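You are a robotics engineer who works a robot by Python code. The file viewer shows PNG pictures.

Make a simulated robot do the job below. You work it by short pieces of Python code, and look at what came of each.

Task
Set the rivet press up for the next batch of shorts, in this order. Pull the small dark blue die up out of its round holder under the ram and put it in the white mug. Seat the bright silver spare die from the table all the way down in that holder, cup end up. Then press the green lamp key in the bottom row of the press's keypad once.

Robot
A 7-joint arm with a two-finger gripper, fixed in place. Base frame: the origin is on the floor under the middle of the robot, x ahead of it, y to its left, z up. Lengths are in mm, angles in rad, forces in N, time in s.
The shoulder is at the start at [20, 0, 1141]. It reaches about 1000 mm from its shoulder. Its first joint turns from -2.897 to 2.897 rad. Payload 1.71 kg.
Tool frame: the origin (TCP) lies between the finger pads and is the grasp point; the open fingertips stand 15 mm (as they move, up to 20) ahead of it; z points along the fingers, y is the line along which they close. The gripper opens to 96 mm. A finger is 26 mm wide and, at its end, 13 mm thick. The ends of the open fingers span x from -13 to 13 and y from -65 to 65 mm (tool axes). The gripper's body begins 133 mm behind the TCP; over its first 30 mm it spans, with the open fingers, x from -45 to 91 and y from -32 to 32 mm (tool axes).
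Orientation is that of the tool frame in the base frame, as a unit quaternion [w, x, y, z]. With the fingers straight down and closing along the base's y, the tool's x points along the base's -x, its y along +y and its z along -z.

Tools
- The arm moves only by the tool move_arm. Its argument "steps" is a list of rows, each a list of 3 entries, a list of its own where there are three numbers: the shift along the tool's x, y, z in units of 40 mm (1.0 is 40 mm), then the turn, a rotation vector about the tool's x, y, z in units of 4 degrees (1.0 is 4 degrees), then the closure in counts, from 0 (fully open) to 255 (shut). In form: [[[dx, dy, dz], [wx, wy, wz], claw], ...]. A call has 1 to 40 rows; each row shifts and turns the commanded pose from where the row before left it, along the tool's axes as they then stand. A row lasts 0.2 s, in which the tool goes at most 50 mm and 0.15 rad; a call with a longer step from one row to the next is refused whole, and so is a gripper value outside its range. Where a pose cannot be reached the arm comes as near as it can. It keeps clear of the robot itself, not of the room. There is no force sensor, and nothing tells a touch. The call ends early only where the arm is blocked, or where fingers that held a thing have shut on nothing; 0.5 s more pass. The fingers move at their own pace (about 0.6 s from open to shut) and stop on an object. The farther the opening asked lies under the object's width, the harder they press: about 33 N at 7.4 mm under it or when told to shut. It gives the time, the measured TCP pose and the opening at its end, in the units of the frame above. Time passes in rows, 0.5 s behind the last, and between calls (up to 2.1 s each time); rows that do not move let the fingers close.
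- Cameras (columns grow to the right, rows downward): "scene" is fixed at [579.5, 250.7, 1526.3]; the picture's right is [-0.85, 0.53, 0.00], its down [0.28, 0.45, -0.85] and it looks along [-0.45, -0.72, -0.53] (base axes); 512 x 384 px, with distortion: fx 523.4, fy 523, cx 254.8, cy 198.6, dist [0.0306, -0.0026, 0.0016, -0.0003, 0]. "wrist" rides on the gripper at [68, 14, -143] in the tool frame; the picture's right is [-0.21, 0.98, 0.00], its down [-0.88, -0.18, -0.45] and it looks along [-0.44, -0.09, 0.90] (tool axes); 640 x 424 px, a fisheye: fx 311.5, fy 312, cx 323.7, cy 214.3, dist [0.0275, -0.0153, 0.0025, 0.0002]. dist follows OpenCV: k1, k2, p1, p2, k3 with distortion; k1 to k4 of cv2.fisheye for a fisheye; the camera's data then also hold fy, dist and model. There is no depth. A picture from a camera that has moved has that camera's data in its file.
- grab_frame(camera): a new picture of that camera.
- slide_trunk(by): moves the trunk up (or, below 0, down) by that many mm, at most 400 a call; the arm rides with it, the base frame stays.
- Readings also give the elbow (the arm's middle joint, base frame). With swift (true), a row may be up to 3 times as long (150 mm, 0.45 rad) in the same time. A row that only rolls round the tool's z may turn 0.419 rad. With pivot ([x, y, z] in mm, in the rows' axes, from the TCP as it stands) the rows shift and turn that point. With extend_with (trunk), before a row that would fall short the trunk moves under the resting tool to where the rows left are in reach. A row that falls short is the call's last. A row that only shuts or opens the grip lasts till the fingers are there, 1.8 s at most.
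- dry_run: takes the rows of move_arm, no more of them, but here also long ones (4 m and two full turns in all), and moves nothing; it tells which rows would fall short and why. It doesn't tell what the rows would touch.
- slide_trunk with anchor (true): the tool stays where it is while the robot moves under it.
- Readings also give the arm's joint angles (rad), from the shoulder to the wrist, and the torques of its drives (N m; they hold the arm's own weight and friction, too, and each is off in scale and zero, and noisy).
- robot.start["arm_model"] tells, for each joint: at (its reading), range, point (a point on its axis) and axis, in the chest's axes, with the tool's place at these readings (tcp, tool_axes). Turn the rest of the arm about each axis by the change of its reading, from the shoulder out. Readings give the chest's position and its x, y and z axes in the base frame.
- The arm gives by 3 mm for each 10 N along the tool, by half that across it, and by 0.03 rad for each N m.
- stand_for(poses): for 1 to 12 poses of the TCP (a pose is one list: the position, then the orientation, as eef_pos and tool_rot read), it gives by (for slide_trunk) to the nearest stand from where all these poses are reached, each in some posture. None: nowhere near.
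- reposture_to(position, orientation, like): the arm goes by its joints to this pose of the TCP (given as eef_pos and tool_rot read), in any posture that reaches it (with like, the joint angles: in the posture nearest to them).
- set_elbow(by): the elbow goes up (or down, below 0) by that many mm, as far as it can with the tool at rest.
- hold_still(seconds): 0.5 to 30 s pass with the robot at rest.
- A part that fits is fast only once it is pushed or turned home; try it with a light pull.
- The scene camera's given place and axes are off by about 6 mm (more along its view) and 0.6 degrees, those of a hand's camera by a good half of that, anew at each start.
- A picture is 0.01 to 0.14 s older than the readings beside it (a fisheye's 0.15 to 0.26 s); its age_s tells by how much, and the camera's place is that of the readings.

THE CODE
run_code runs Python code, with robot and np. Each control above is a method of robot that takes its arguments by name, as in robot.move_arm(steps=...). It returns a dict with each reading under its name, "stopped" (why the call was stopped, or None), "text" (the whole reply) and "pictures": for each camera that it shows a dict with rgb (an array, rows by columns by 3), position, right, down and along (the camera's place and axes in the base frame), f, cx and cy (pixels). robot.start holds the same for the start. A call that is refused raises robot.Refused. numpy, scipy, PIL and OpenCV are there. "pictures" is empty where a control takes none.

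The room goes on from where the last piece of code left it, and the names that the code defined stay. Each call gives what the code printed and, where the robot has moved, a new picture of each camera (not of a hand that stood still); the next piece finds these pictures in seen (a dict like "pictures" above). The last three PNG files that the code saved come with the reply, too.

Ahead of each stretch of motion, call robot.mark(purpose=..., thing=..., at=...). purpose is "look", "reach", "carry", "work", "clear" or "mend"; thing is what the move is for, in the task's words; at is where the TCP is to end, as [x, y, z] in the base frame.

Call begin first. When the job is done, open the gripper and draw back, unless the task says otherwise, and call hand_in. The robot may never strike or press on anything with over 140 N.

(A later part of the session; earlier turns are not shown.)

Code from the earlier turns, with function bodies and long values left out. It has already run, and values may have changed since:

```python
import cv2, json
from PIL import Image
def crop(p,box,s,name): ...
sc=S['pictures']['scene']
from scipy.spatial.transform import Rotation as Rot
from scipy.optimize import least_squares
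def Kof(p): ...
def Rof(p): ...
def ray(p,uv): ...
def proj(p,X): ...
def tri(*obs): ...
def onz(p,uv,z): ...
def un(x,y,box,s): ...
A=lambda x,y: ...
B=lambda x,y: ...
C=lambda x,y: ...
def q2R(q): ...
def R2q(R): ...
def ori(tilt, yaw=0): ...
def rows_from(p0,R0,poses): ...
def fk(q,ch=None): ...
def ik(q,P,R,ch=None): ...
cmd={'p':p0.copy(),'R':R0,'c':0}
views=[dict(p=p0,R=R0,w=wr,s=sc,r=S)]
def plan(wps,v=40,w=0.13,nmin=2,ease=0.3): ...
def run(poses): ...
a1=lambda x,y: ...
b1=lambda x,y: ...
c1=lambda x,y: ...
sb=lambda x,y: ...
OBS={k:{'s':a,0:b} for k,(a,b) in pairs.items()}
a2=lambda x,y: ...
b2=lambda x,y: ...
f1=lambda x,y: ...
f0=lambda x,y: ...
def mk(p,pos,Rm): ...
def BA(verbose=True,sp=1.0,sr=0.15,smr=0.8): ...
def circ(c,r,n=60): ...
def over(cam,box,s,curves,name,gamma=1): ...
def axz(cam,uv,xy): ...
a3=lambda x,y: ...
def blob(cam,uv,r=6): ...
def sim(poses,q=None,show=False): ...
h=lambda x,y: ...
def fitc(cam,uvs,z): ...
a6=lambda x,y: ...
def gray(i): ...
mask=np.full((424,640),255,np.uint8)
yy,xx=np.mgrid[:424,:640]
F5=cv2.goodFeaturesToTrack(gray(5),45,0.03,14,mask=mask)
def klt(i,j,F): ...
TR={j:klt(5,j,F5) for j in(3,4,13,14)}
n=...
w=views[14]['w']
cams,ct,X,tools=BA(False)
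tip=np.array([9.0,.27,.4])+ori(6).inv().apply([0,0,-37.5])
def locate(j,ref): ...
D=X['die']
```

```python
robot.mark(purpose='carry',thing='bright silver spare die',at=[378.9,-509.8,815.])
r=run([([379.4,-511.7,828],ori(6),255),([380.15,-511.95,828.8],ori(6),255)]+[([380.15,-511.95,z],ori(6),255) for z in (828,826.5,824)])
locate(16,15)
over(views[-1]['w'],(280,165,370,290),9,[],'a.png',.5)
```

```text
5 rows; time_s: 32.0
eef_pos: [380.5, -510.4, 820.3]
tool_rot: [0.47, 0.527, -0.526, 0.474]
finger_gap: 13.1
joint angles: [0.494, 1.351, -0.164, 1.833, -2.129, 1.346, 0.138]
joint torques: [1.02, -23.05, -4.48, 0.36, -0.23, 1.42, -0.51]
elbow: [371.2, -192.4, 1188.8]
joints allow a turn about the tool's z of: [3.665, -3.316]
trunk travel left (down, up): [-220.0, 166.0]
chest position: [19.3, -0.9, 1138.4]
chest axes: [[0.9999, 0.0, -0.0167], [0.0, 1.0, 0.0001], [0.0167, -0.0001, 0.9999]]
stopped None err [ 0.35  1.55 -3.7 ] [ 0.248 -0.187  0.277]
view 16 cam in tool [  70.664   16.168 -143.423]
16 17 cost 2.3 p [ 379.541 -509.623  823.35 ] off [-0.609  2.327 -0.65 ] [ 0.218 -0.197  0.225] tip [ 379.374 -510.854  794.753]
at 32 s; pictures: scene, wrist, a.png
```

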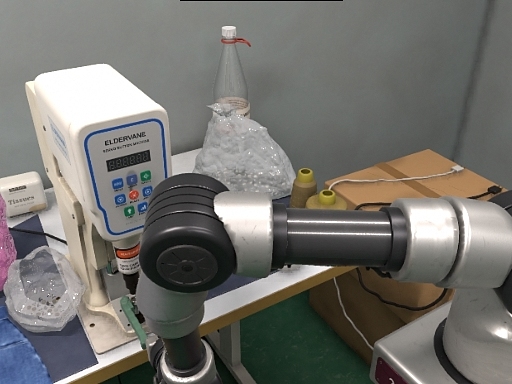

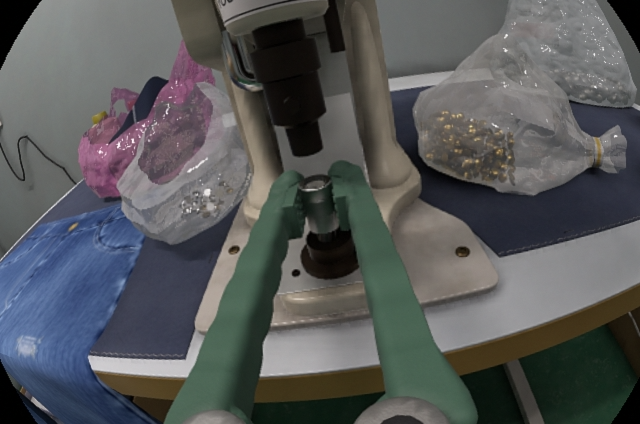

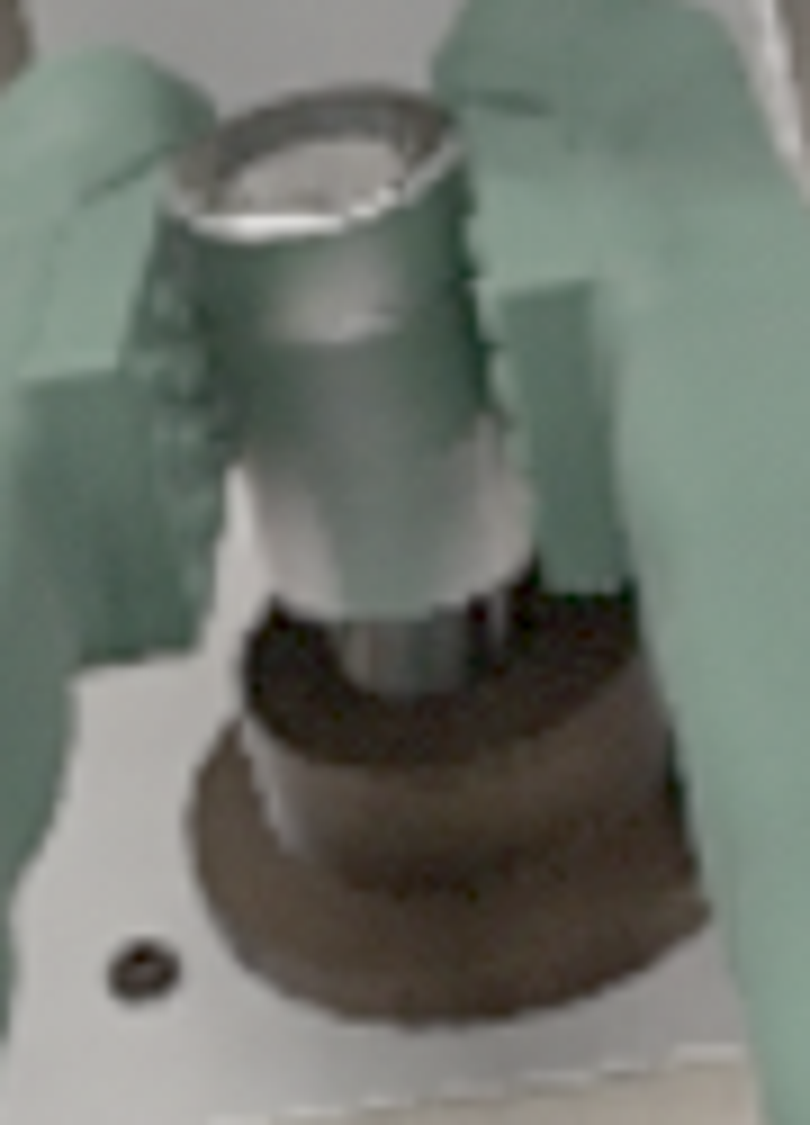

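```python
robot.mark(purpose='work',thing='bright silver spare die',at=[379.2,-509.7,815.])
r=run([([380.1,-511.95,z],ori(6),255) for z in (821,818,815,812,809.5,808)])
locate(17,4)
over(views[-1]['w'],(280,165,370,290),9,[],'a.png',.5)
over(views[4]['w'],(280,165,370,290),9,[],'b.png',.5)
```

```text
6 rows; time_s: 33.4
eef_pos: [380.7, -511.7, 814.2]
tool_rot: [-0.473, -0.523, 0.524, -0.477]
finger_gap: 13.1
joint angles: [0.492, 1.379, -0.166, 1.805, -2.121, 1.353, 0.14]
joint torques: [1.26, -12.7, -0.11, 2.16, -0.99, -3.64, -0.42]
elbow: [374.1, -193.9, 1178.9]
joints allow a turn about the tool's z of: [3.491, -3.316]
trunk travel left (down, up): [-220.0, 166.0]
chest position: [17.9, 0.9, 1140.3]
chest axes: [[0.9999, 0.0, -0.0158], [-0.0001, 1.0, -0.0012], [0.0158, 0.0012, 0.9999]]
stopped None err [0.6  0.25 6.2 ] [-0.438 -0.295  0.157]
view 17 cam in tool [  70.485   15.589 -144.757]
17 17 cost 2.6 p [ 379.504 -510.161  815.113] off [-0.596  1.789  7.113] [-0.392 -0.239  0.145] tip [ 379.357 -511.696  786.531]
at 33 s; pictures: scene, wrist, a.png, b.png
```

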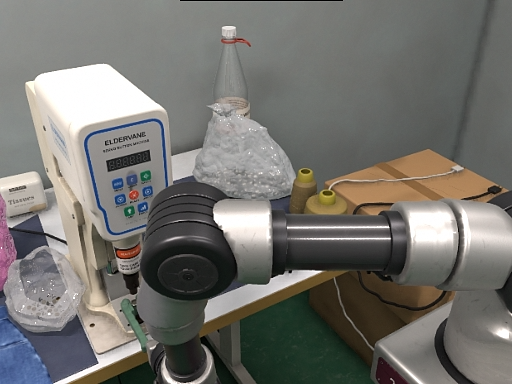

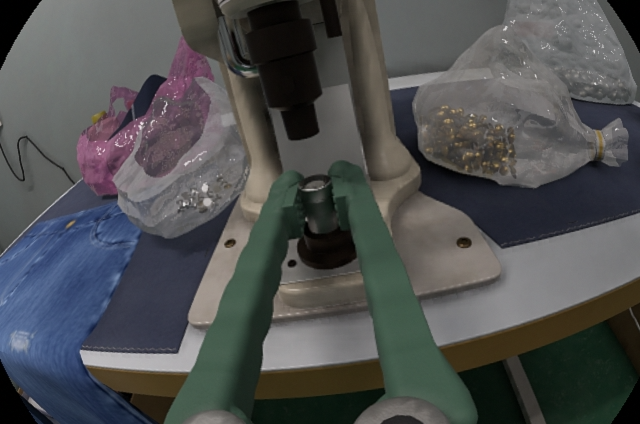

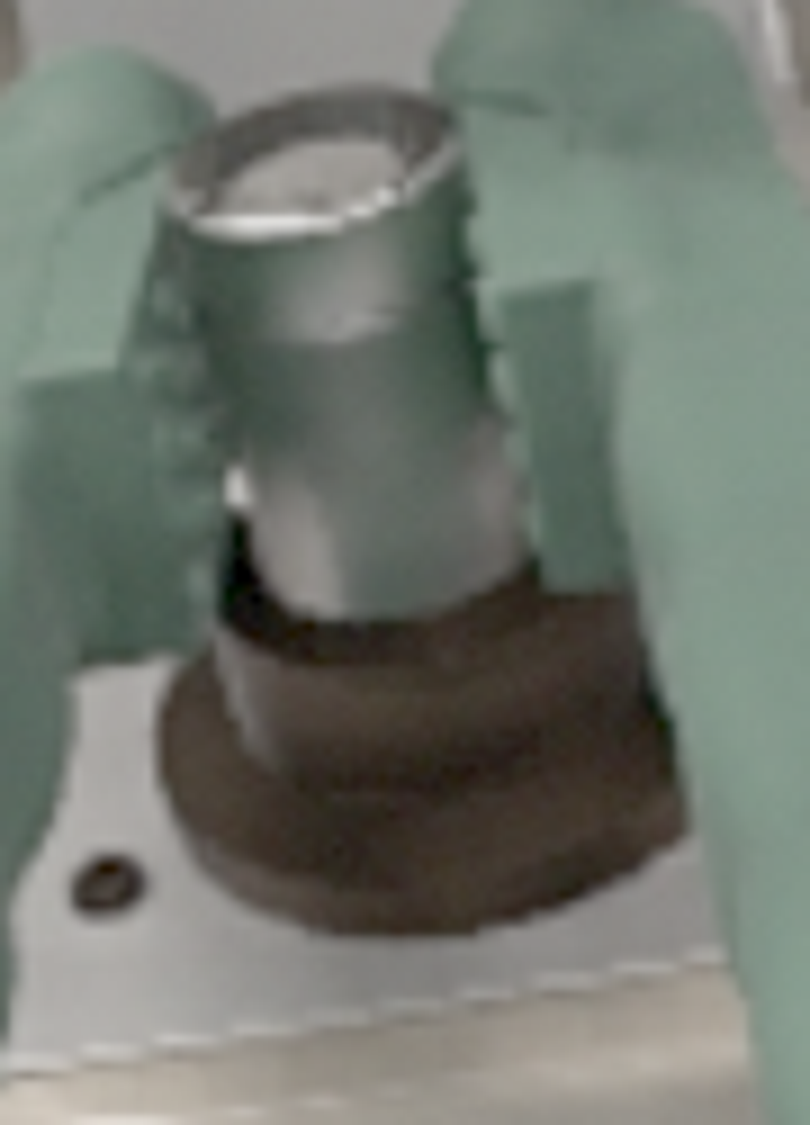

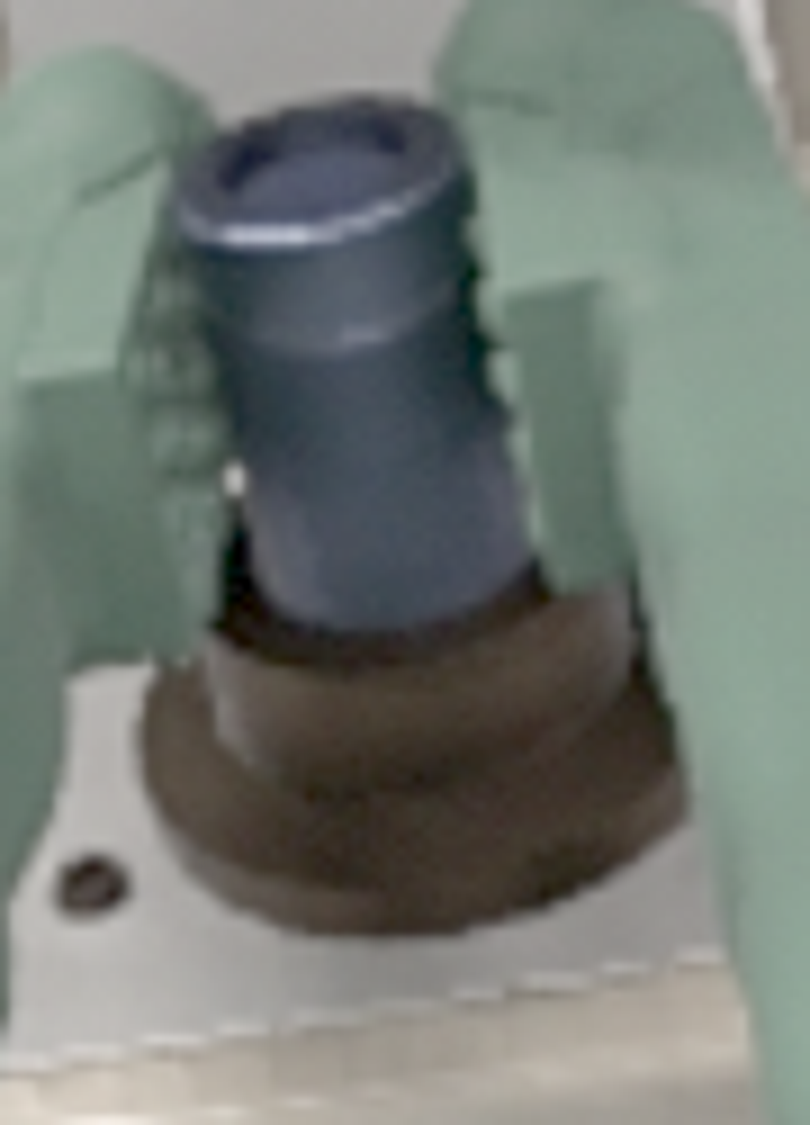

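```python
robot.mark(purpose='work',thing='bright silver spare die',at=[379.2,-509.7,816.5])
r=run([([379.9,-511.8,z],ori(6),255) for z in (812,816,817.8)])
locate(18,17)
over(views[-1]['w'],(280,165,370,290),9,[],'a.png',.5)
```

```text
3 rows; time_s: 34.4
eef_pos: [380.2, -510.9, 816.3]
tool_rot: [-0.472, -0.525, 0.527, -0.474]
finger_gap: 13.1
joint angles: [0.503, 1.368, -0.154, 1.815, -2.131, 1.358, 0.134]
joint torques: [0.83, -23.26, -4.58, 0.53, -0.16, 1.26, -0.53]
elbow: [372.2, -200.5, 1182.9]
joints allow a turn about the tool's z of: [3.665, -3.316]
trunk travel left (down, up): [-220.0, 166.0]
chest position: [19.1, 0.5, 1139.9]
chest axes: [[0.9999, 0.0, -0.0167], [0.0, 1.0, 0.0001], [0.0167, -0.0001, 0.9999]]
stopped None err [ 0.3  0.9 -1.5] [ 0.074 -0.229 -0.012]
view 18 cam in tool [  67.399   15.101 -144.037]
18 17 cost 1.9 p [ 379.681 -509.925  815.288] off [-0.219  1.875 -2.512] [ 0.054 -0.136  0.124] tip [ 379.481 -511.237  786.696]
at 34 s; pictures: scene, wrist, a.png
```

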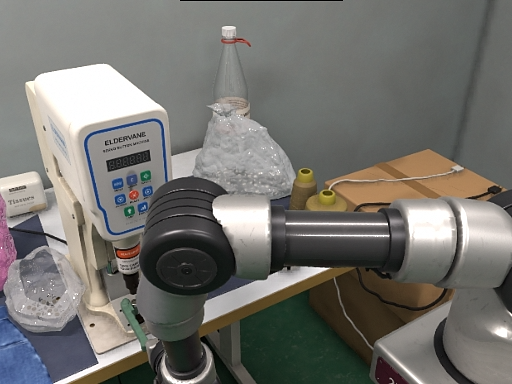

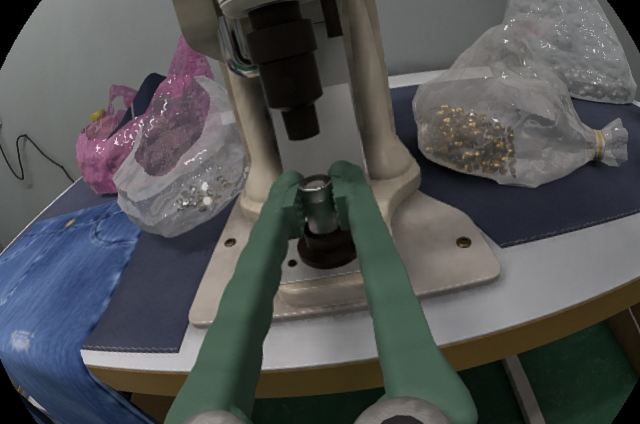

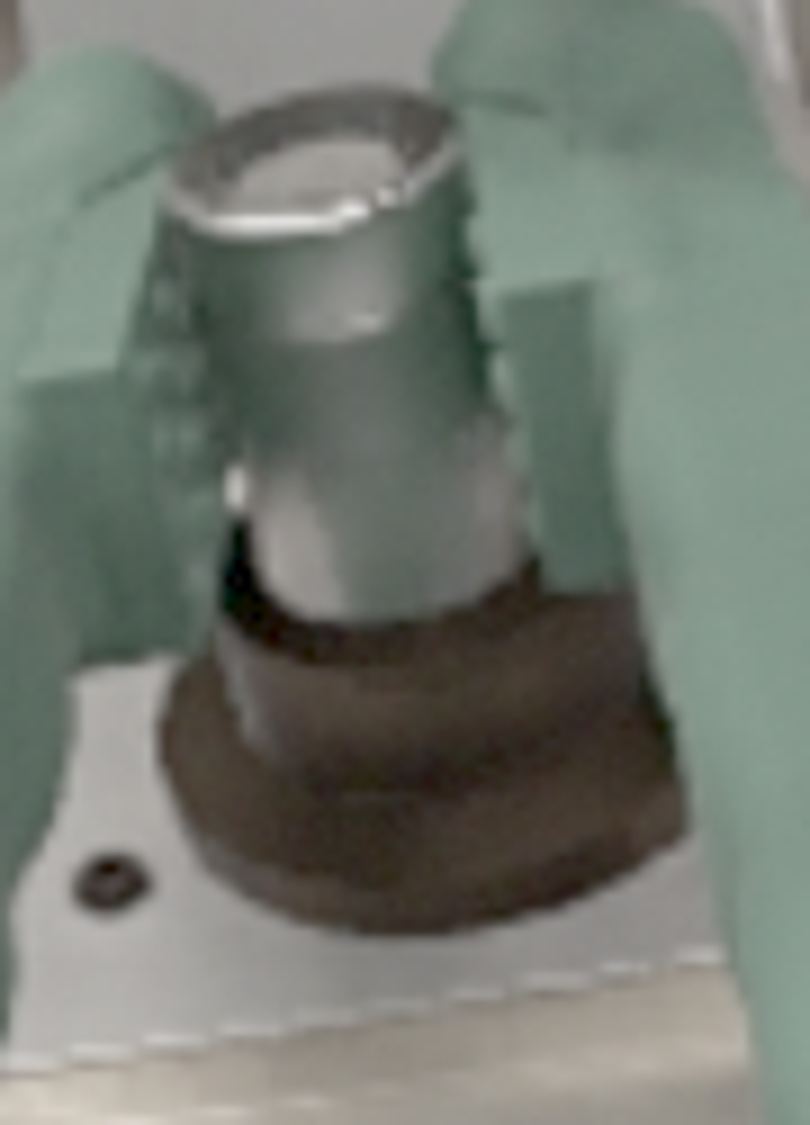

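```python
robot.mark(purpose='work',thing='bright silver spare die',at=[379.4,-509.8,817.])
r=run([([379.7,-511.7,819.8],ori(6),255)])
locate(19,18)
over(views[-1]['w'],(280,165,370,290),9,[],'a.png',.5)
```

```text
1 rows; time_s: 34.9
eef_pos: [379.4, -511.0, 817.4]
tool_rot: [-0.471, -0.526, 0.526, -0.474]
finger_gap: 13.1
joint angles: [0.503, 1.367, -0.155, 1.82, -2.131, 1.358, 0.136]
joint torques: [0.9, -23.02, -4.13, 0.24, -0.07, 1.26, -0.5]
elbow: [367.8, -198.4, 1184.3]
joints allow a turn about the tool's z of: [3.665, -3.316]
trunk travel left (down, up): [-220.0, 166.0]
chest position: [19.1, 0.5, 1139.9]
chest axes: [[0.9999, 0.0, -0.0166], [0.0, 1.0, 0.0], [0.0166, 0.0, 0.9999]]
stopped None err [-0.3  0.7 -2.4] [ 0.134 -0.181  0.163]
view 19 cam in tool [  67.892   15.454 -143.622]
19 17 cost 2.2 p [ 379.318 -510.277  816.363] off [-0.382  1.423 -3.437] [ 0.054 -0.154  0.137] tip [ 379.128 -511.589  787.77 ]
at 35 s; pictures: scene, wrist, a.png
```

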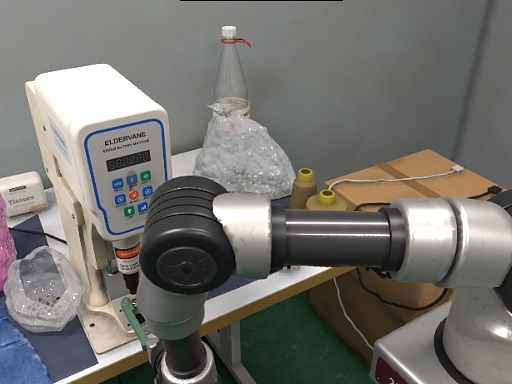

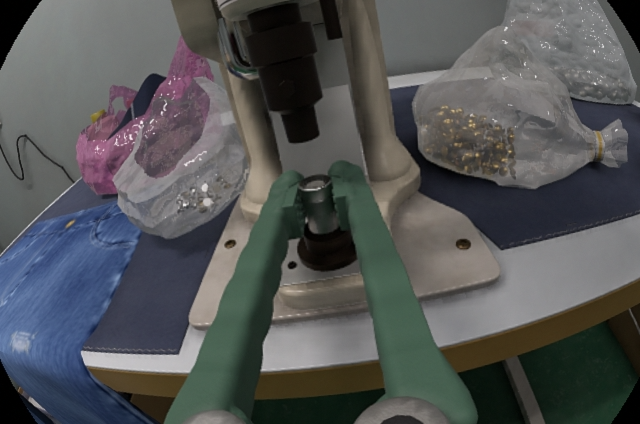

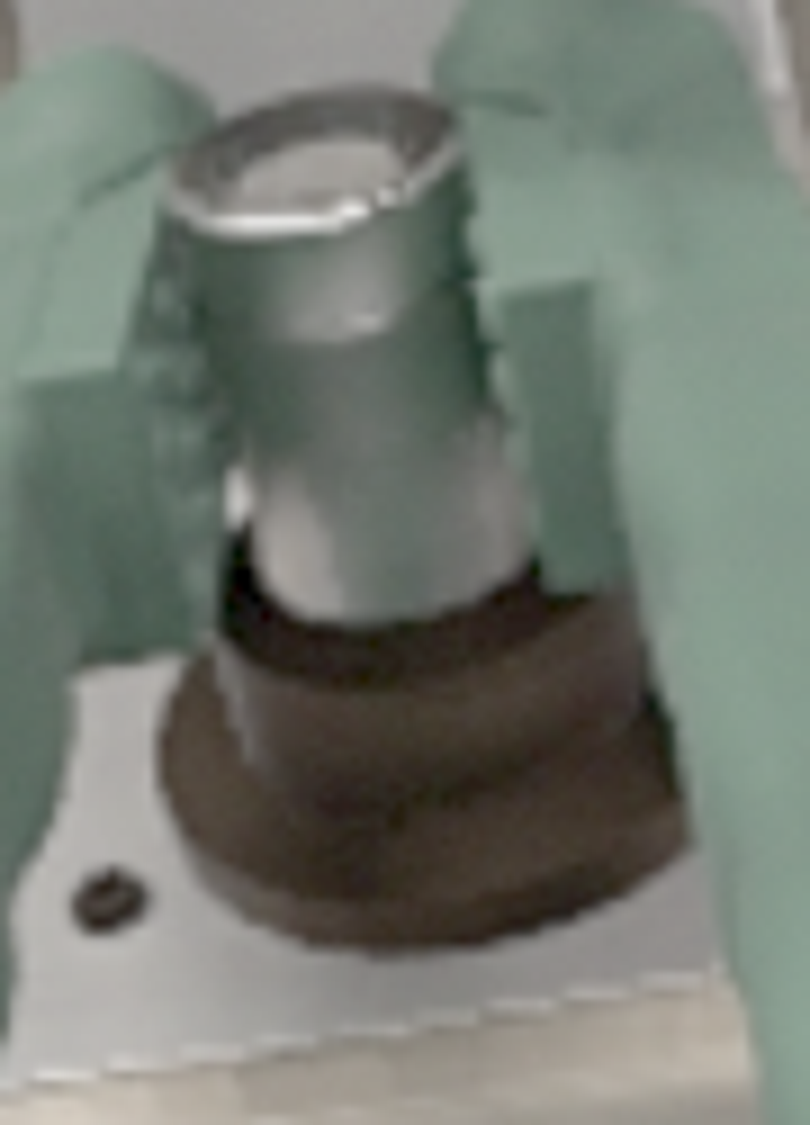

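```python
robot.mark(purpose='work',thing='bright silver spare die',at=[379.,-509.5,815.])
r=run([([379.4,y,z],ori(6),255) for y,z in ((-511.2,818.5),(-511.1,815),(-511,811),(-510.9,807),(-510.8,803.5),(-510.8,802))])
locate(20,18)
over(views[-1]['w'],(280,165,370,290),9,[],'a.png',.5)
```

```text
6 rows; time_s: 36.4
eef_pos: [379.0, -511.1, 812.4]
tool_rot: [-0.475, -0.521, 0.522, -0.48]
finger_gap: 13.1
joint angles: [0.497, 1.391, -0.159, 1.794, -2.121, 1.37, 0.138]
joint torques: [-0.02, -9.18, 3.09, 2.77, -1.74, -5.59, -0.42]
elbow: [371.1, -200.5, 1171.9]
joints allow a turn about the tool's z of: [3.491, -3.316]
trunk travel left (down, up): [-220.0, 166.0]
chest position: [16.5, 1.7, 1140.3]
chest axes: [[0.9999, 0.0, -0.0153], [-0.0001, 1.0, -0.0015], [0.0153, 0.0015, 0.9999]]
stopped None err [-0.4 -0.3 10.4] [-0.956 -0.355  0.211]
view 20 cam in tool [  67.618   14.39  -144.861]
20 17 cost 3.5 p [ 378.399 -509.698  814.361] off [-1.001  1.102 12.361] [-0.924 -0.337  0.102] tip [ 378.3   -511.497  785.794]
at 36 s; pictures: scene, wrist, a.png
```

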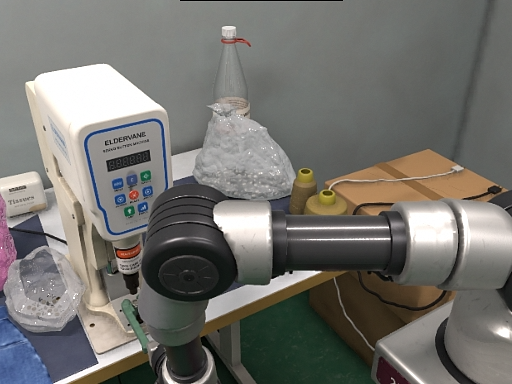

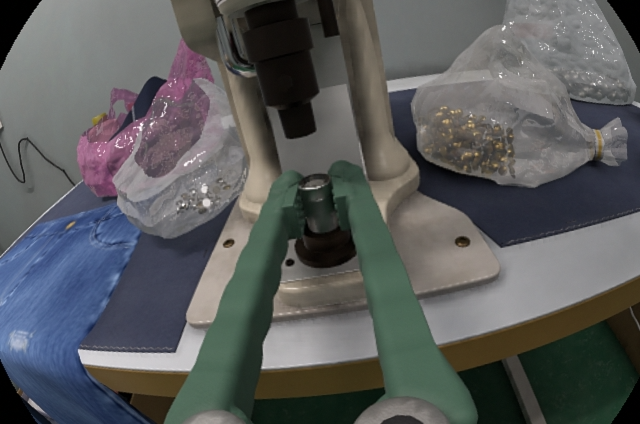

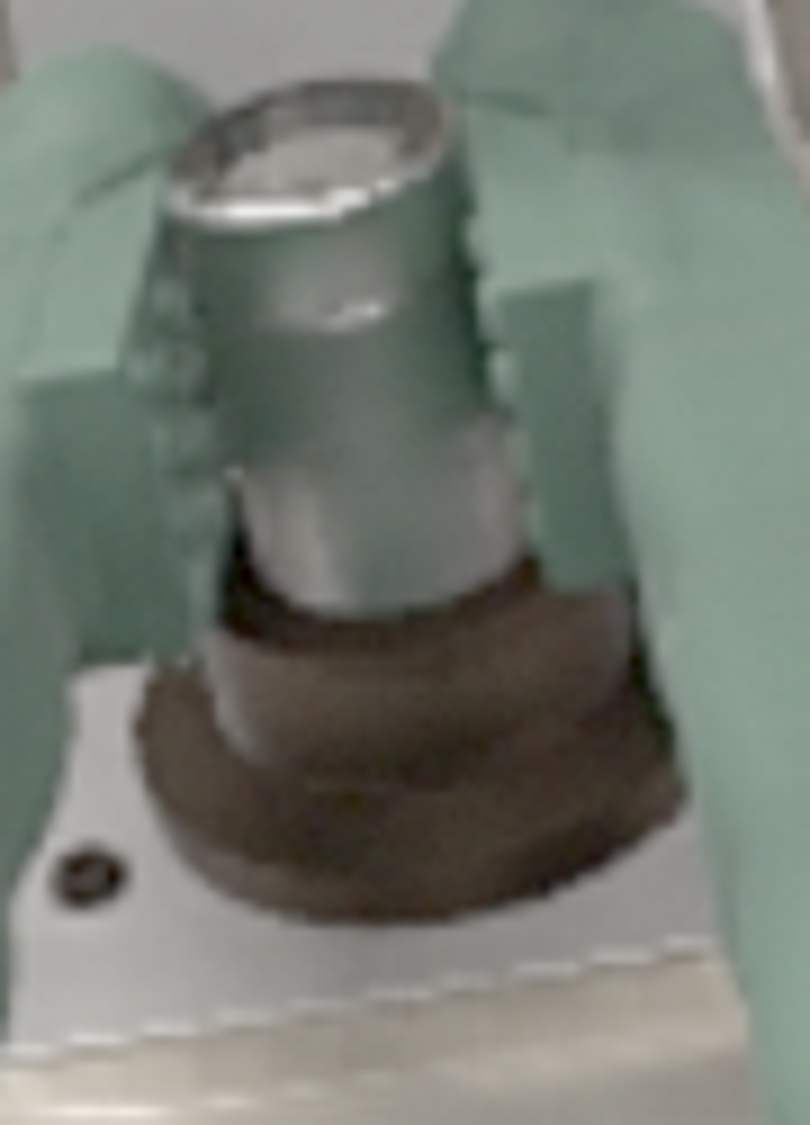

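```python
robot.mark(purpose='clear',thing='bright silver spare die',at=[379.,-509.5,814.5])
r=run([([379.4,-510.8,808],ori(6),255),([379.4,-510.9,814.5],ori(6),255),([379.4,-510.9,814.5],ori(6),160)])
locate(21,3)
over(views[-1]['w'],(280,165,370,290),9,[],'a.png',.5)
over(views[3]['w'],(280,165,370,290),9,[],'b.png',.5)
```

```text
3 rows; time_s: 37.3
eef_pos: [378.9, -510.1, 812.8]
tool_rot: [0.473, 0.525, -0.525, 0.474]
finger_gap: 35.6
joint angles: [0.496, 1.379, -0.159, 1.806, -2.121, 1.356, 0.134]
joint torques: [1.22, -23.09, -4.35, 0.59, -0.27, 1.17, -0.52]
elbow: [371.9, -195.6, 1178.8]
joints allow a turn about the tool's z of: [3.665, -3.316]
trunk travel left (down, up): [-220.0, 166.0]
chest position: [20.6, -0.4, 1139.3]
chest axes: [[0.9999, 0.0, -0.0165], [0.0, 1.0, 0.0], [0.0165, 0.0, 0.9999]]
stopped None err [-0.5  0.8 -1.7] [-0.095 -0.06   0.054]
view 21 cam in tool [  68.378   13.683 -144.816]
21 17 cost 2.1 p [ 379.145 -509.231  812.142] off [-0.255  1.669 -2.358] [-0.076  0.033  0.021] tip [ 378.858 -510.607  783.553]
at 37 s; pictures: scene, wrist, a.png, b.png
```

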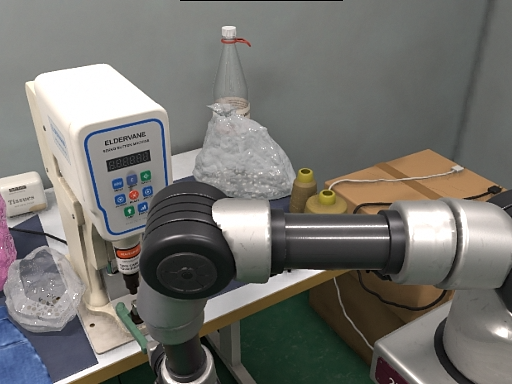

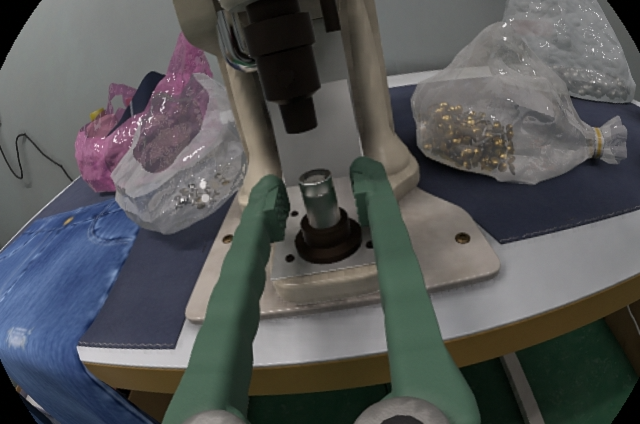

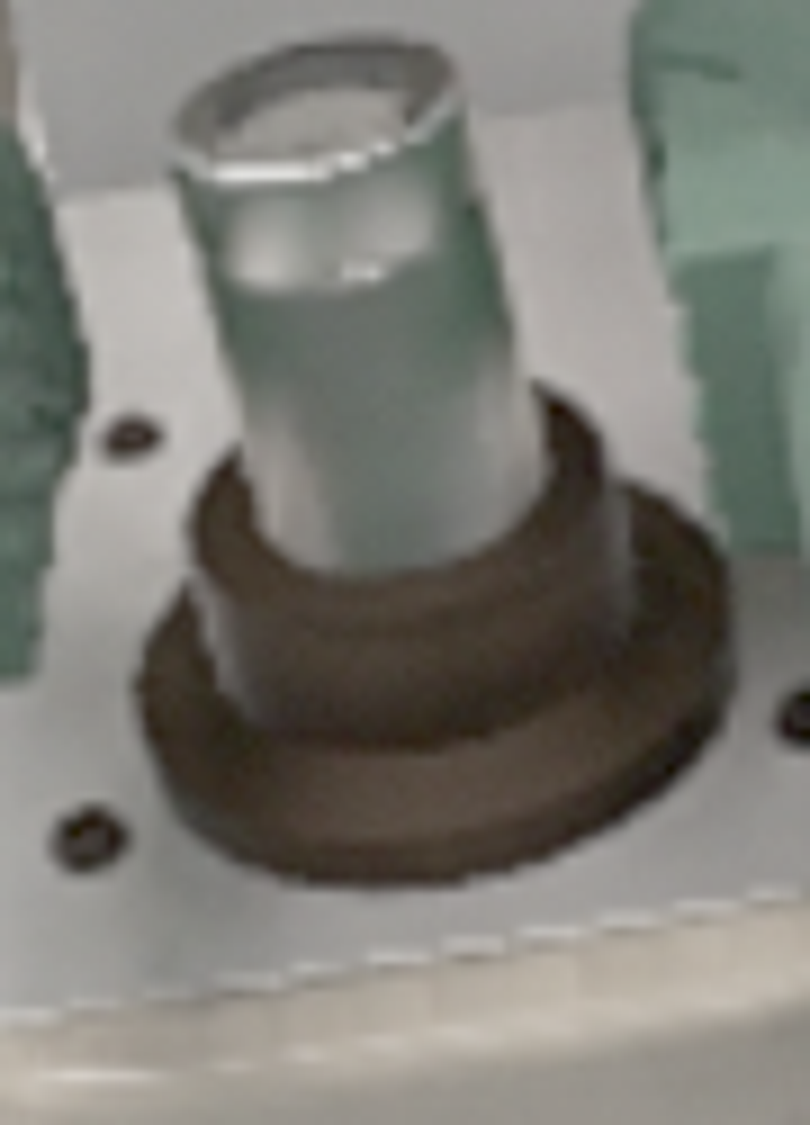

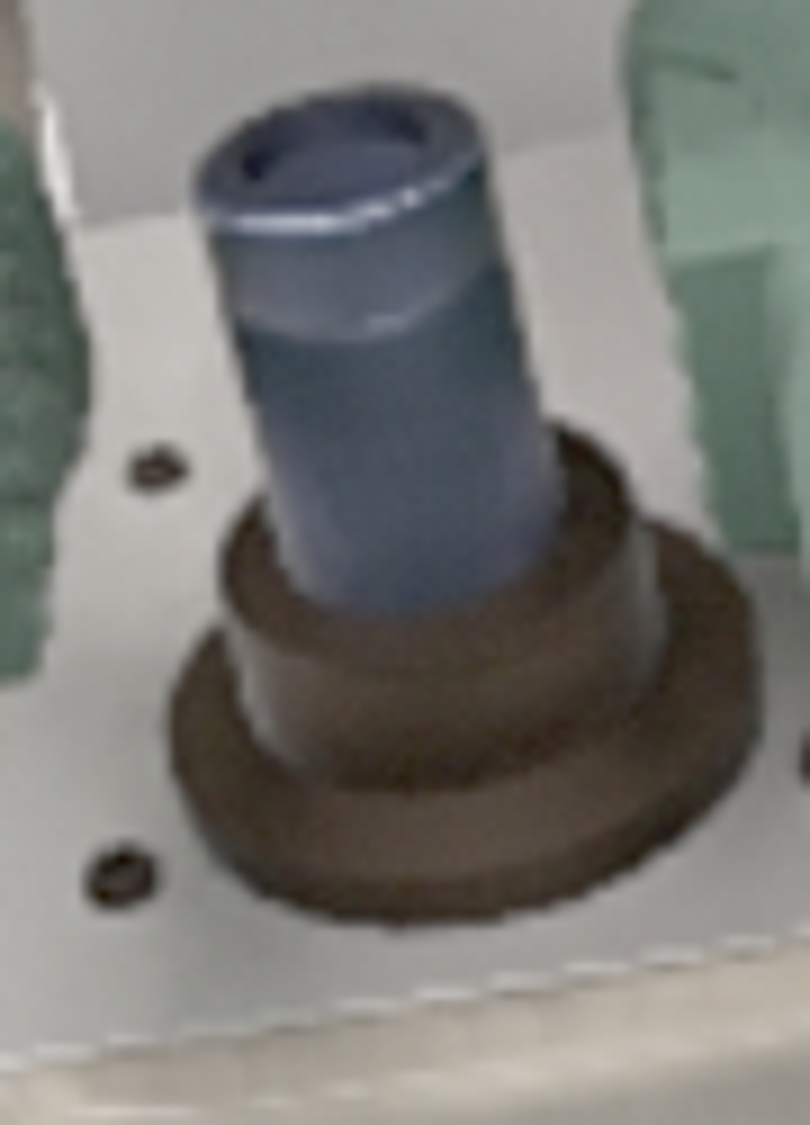

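```python
off=np.array([-0.6,1.8,-2.0]);Rk=ori(20,8)
ps=plan([([380,-455,820],ori(6),160),([386,-385,905],ori(11,3),215),(np.array([393,-365,1088])-off,Rk,255)],v=38)
Q=sim(ps);print(Q[-1],[np.round(p[0]).tolist() for p in ps])
d=robot.dry_run(steps=rows_from(cmd['p'],cmd['R'],ps+[([394,-405,1088],Rk,255)]));print(d['text'])
if 'every row' in d['text']:
    robot.mark(purpose='reach',thing='green lamp key',at=[393,-365,1088])
    r=run(ps)
    crop(views[-1]['w'],(230,70,420,250),6,'a.png')
    crop(views[-1]['s'],(80,160,200,340),6,'b.png')
```

```text
[ 0.376  0.435  0.006  2.376 -1.947  1.081 -0.328] [[379.0, -497.0, 815.0], [380.0, -472.0, 817.0], [381.0, -439.0, 827.0], [382.0, -414.0, 850.0], [384.0, -394.0, 880.0], [386.0, -383.0, 913.0], [388.0, -377.0, 947.0], [390.0, -373.0, 982.0], [391.0, -369.0, 1017.0], [392.0, -368.0, 1051.0], [393.0, -367.0, 1076.0], [394.0, -367.0, 1090.0]]
every row is in reach
12 rows; time_s: 40.3
eef_pos: [392.0, -365.8, 1088.6]
tool_rot: [0.375, 0.617, -0.54, 0.433]
finger_gap: 0.1
joint angles: [0.379, 0.428, 0.003, 2.398, -1.963, 1.086, -0.29]
joint torques: [0.51, -14.38, -2.01, -2.49, -0.77, 1.17, -0.47]
elbow: [208.8, -73.5, 1492.9]
joints allow a turn about the tool's z of: [3.316, -2.793]
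trunk travel left (down, up): [-220.0, 166.0]
chest position: [20.4, -0.4, 1139.7]
chest axes: [[0.9999, 0.0, -0.0164], [0.0, 1.0, 0.0], [0.0164, 0.0, 0.9999]]
stopped None err [-1.6  1.  -1.4] [ 0.161 -0.26  -0.189]
view 22 cam in tool [  67.213   15.695 -146.11 ]
at 40 s; pictures: scene, wrist, a.png, b.png
```

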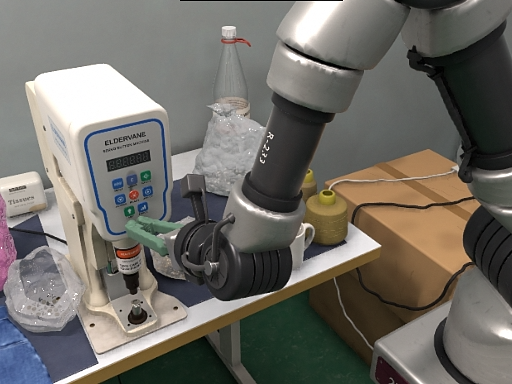

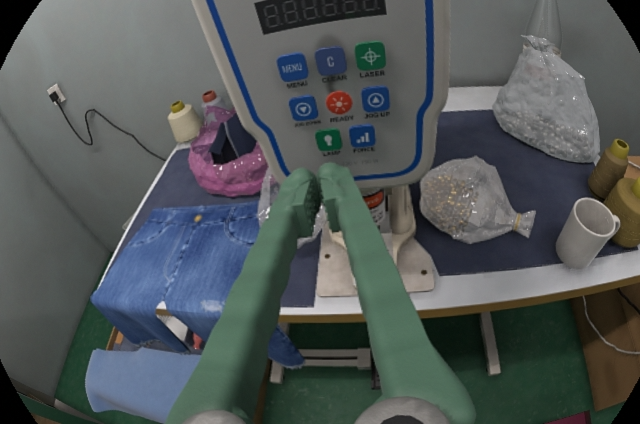

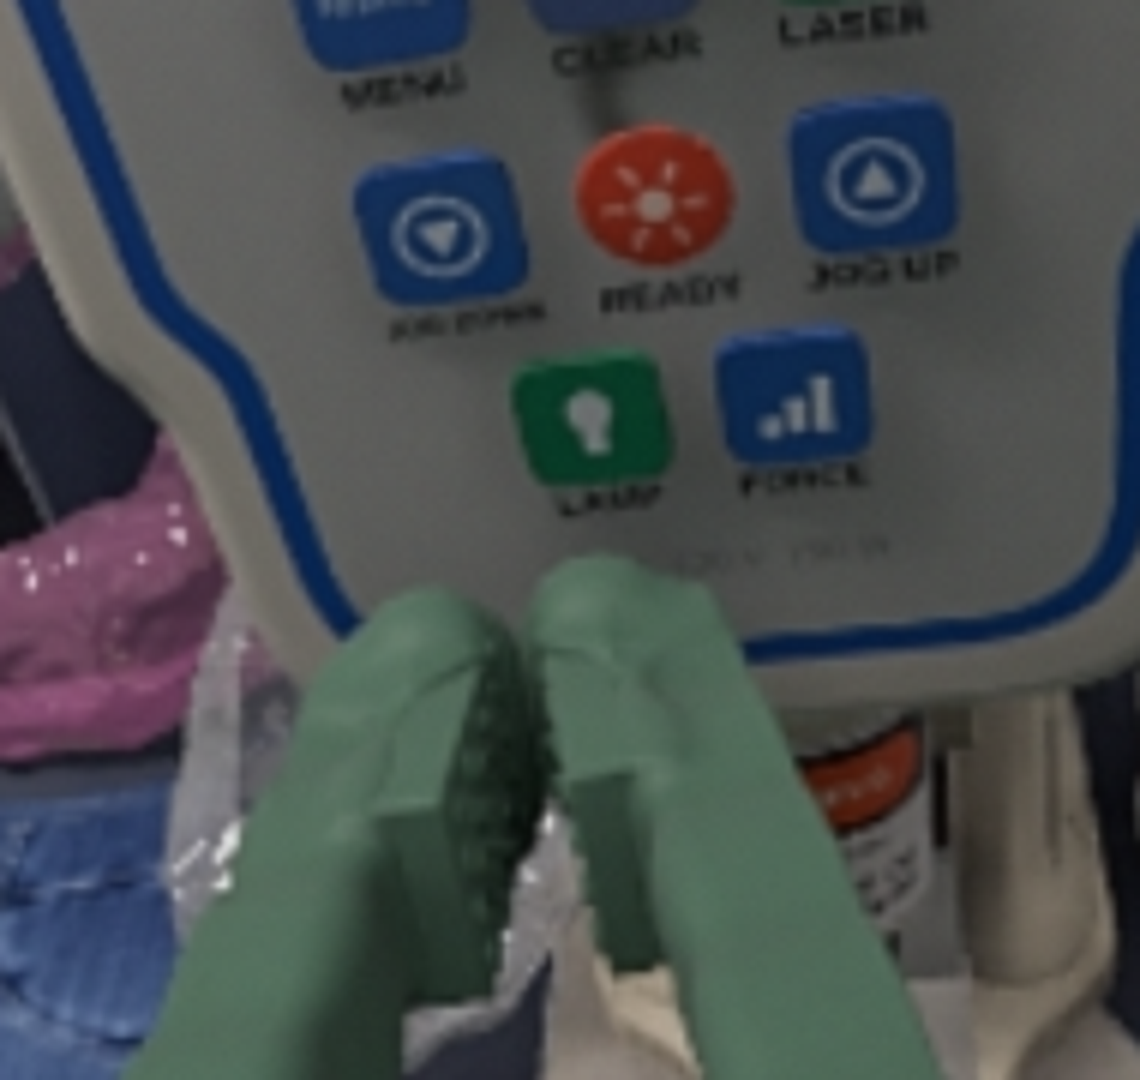

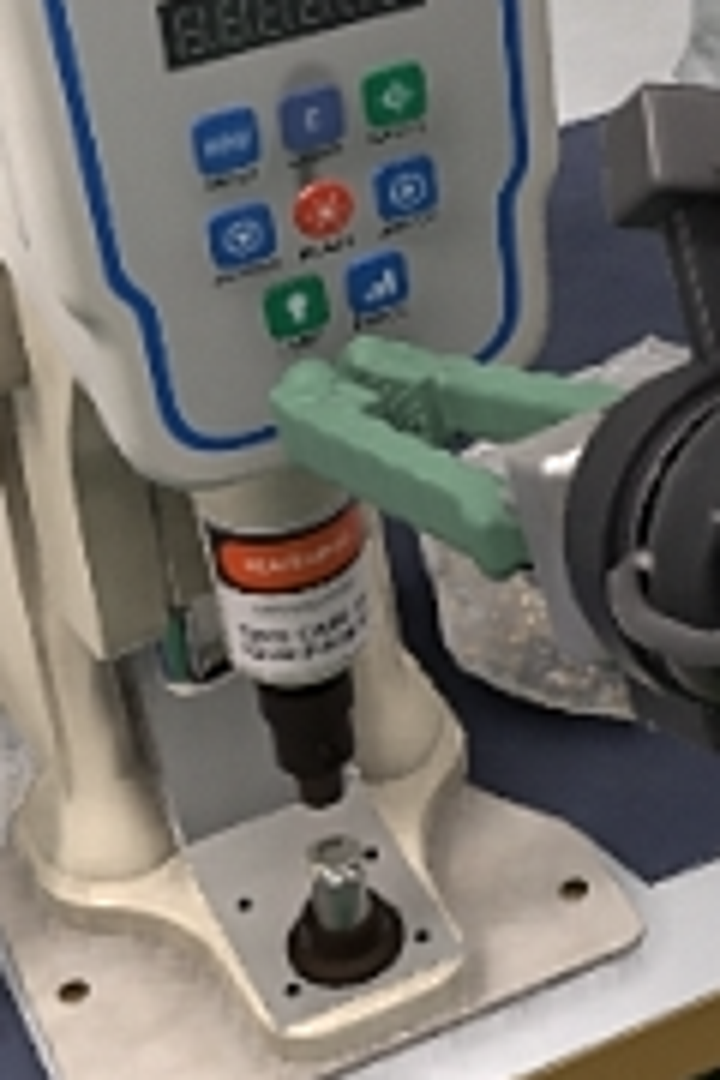

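```python
a22=lambda x,y:un(x,y,(230,70),6);w=views[22]['w']
for k in [k for k in OBS if k[0]=='k']: del OBS[k]
for o in OBS.values():
    for j in range(15,22): o.pop(j,None)
for k,v in {'green':a22(593,423),'blueBR':a22(795,400),'red':a22(655,204),'blueML':a22(440,236),'blueMR':a22(875,181),'greenTop':(370.3,56.7),'holeR':blob(w,(423.5,271.5),5),'btn':(198,217.7)}.items(): OBS[k][22]=v
cams2,ct2,X2,tools2=BA()
p,R=tools2[22];print(p,p-cmd['p'])
s22=dict(cams2['s'],rgb=views[22]['s']['rgb'])
def box(y0,y1,z): return [p+R.apply(v) for v in ([13,y0,z],[13,y1,z],[-13,y1,z],[-13,y0,z],[13,y0,z])]
cur=[box(1,14,20),box(-1,-14,20)]
over(s22,(110,195,170,255),16,cur,'a.png');over(cams2[22],(270,120,380,240),9,cur,'b.png')
im=Image.new('RGB',(1200,1000));
for i,c in enumerate((sc,s22)): im.paste(Image.fromarray(np.asarray(c['rgb'])).crop((122,282,152,332)).resize((600,1000),Image.BICUBIC),(600*i,0))
im.save('c.png')
```

```text
cost 30.59815159300553 scene [-1.634 -2.769  2.45   0.316 -0.445 -0.087] mount [-3.914  1.825 -1.826  0.058 -0.665 -0.317] [1.064 0.374 0.889 0.096 0.118 0.089]
[[-0.503 -0.215 -0.018 -0.028 -0.02   0.036]
 [ 0.332 -0.228 -0.651  0.021 -0.035  0.   ]
 [-0.304  0.691 -0.211  0.023 -0.009 -0.162]
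 [-0.229 -0.58   0.747  0.012 -0.033 -0.013]
 [-0.043 -0.39   0.324 -0.015  0.123  0.002]
 [ 0.599  0.45  -0.041  0.008 -0.004 -0.   ]
 [ 0.318  0.637  0.599  0.025 -0.059 -0.032]
 [-0.206  0.889 -0.259 -0.066  0.024  0.061]
 [-0.405 -0.961  0.312  0.028  0.053 -0.01 ]
 [ 0.012 -0.34  -0.546 -0.016 -0.009  0.059]
 [-0.523  0.087 -0.132 -0.019 -0.015 -0.033]
 [ 0.78   0.284 -0.777  0.003 -0.026  0.005]
 [ 0.257 -0.223  0.582 -0.062  0.041  0.098]]
pads [  8.454  42.083 -21.739  28.646 -20.004  22.048 -18.871  18.251 -18.89 ]
holeR [ 299.7 -510.2  768.4] [0.5 1.  1.1] {'s': 0.2, 0: 0.1, 1: 0.1, 2: 0.1, 3: 0.2, 10: 0.2, 4: 0.1, 5: 0.0, 13: 0.0, 11: 0.2, 12: 0.0, 14: 0.1, 22: 0.3}
holeL [ 457.9 -555.1  768. ] [0.7 1.1 1.2] {'s': 0.2, 0: 0.1, 1: 0.2, 6: 0.0, 13: 0.2}
sholeR [ 356.7 -500.4  785.1] [0.5 1.3 1.4] {'s': 0.2, 0: 0.1, 1: 0.1, 2: 0.1}
sholeL [ 400.9 -500.6  784.9] [0.5 1.2 1.3] {'s': 0.1, 0: 0.3, 1: 0.1, 2: 0.3, 3: 0.3, 4: 0.4, 5: 0.1, 13: 0.1, 14: 0.0}
die [ 378.3 -510.4  824.9] [0.5 1.4 1.2] {'s': 0.3, 1: 0.3, 2: 0.2, 3: 0.2, 4: 0.5}
green [ 388.9 -418.2 1089.3] [0.6 1.  1.3] {'s': 0.1, 0: 0.2, 1: 0.1, 22: 0.1}
red [ 378.3 -419.5 1113.6] [0.6 1.2 1.4] {'s': 0.5, 0: 0.1, 22: 0.1}
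greenTop [ 356.6 -418.4 1140.5] [0.6 1.2 1.3] {'s': 0.1, 0: 0.1, 22: 0.0}
blueBR [ 367.5 -417.9 1089.3] [0.6 1.1 1.3] {'s': 0.3, 0: 0.2, 1: 0.1, 22: 0.3}
blueML [ 399.6 -417.7 1114.2] [0.6 1.  1.3] {'s': 0.2, 0: 0.2, 1: 0.2, 22: 0.1}
blueMR [ 356.7 -417.7 1114.1] [0.6 1.2 1.4] {'s': 0.4, 0: 0.1, 22: 0.1}
mat1 [ 274.  -507.2  759.4] [0.8 1.5 1.5] {'s': 0.4, 0: 0.3, 2: 0.0, 3: 0.2}
mat2 [ 476.3 -462.1  762.5] [0.7 1.7 2.4] {'s': 0.2, 0: 0.4, 1: 0.4}
bholeR [ 356.8 -545.8  784.8] [0.5 1.  1.1] {'s': 0.2, 1: 0.2, 2: 0.1, 6: 0.2, 10: 0.1}
bholeL [ 400.9 -545.9  784.8] [0.5 1.1 1.1] {'s': 0.1, 1: 0.1, 2: 0.1, 3: 0.1, 6: 0.0}
corner [-212.2 -449.6  759. ] [1.6 1.2 1.3] {'s': 0.4, 1: 0.0, 6: 0.1, 10: 0.1}
mug [  17.7 -519.5  855.7] [0.9 0.9 1.1] {'s': 0.2, 1: 0.2, 6: 0.0}
spare [ 120.2 -526.7  798.6] [0.7 1.4 1.2] {'s': 0.2, 1: 0.5, 2: 0.3, 10: 0.5, 11: 0.4}
bagtip [  89.2 -584.9  805.9] [0.8 1.6 1.1] {'s': 0.3, 1: 0.0, 2: 0.3, 10: 0.5, 11: 0.2, 12: 0.0}
btn [ 760.  -670.4  768.2] [2.5 2.9 2.3] {1: 0.0, 2: 0.2, 22: 0.2}
mat3 [-149.9 -501.3  760.6] [2.2 1.5 1.5] {'s': 0.4, 1: 0.1, 10: 0.3, 11: 0.1, 12: 0.1}
[ 391.208 -364.682 1089.465] [-2.392  2.118 -0.535]
at 40 s; pictures: a.png, b.png, c.png
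```

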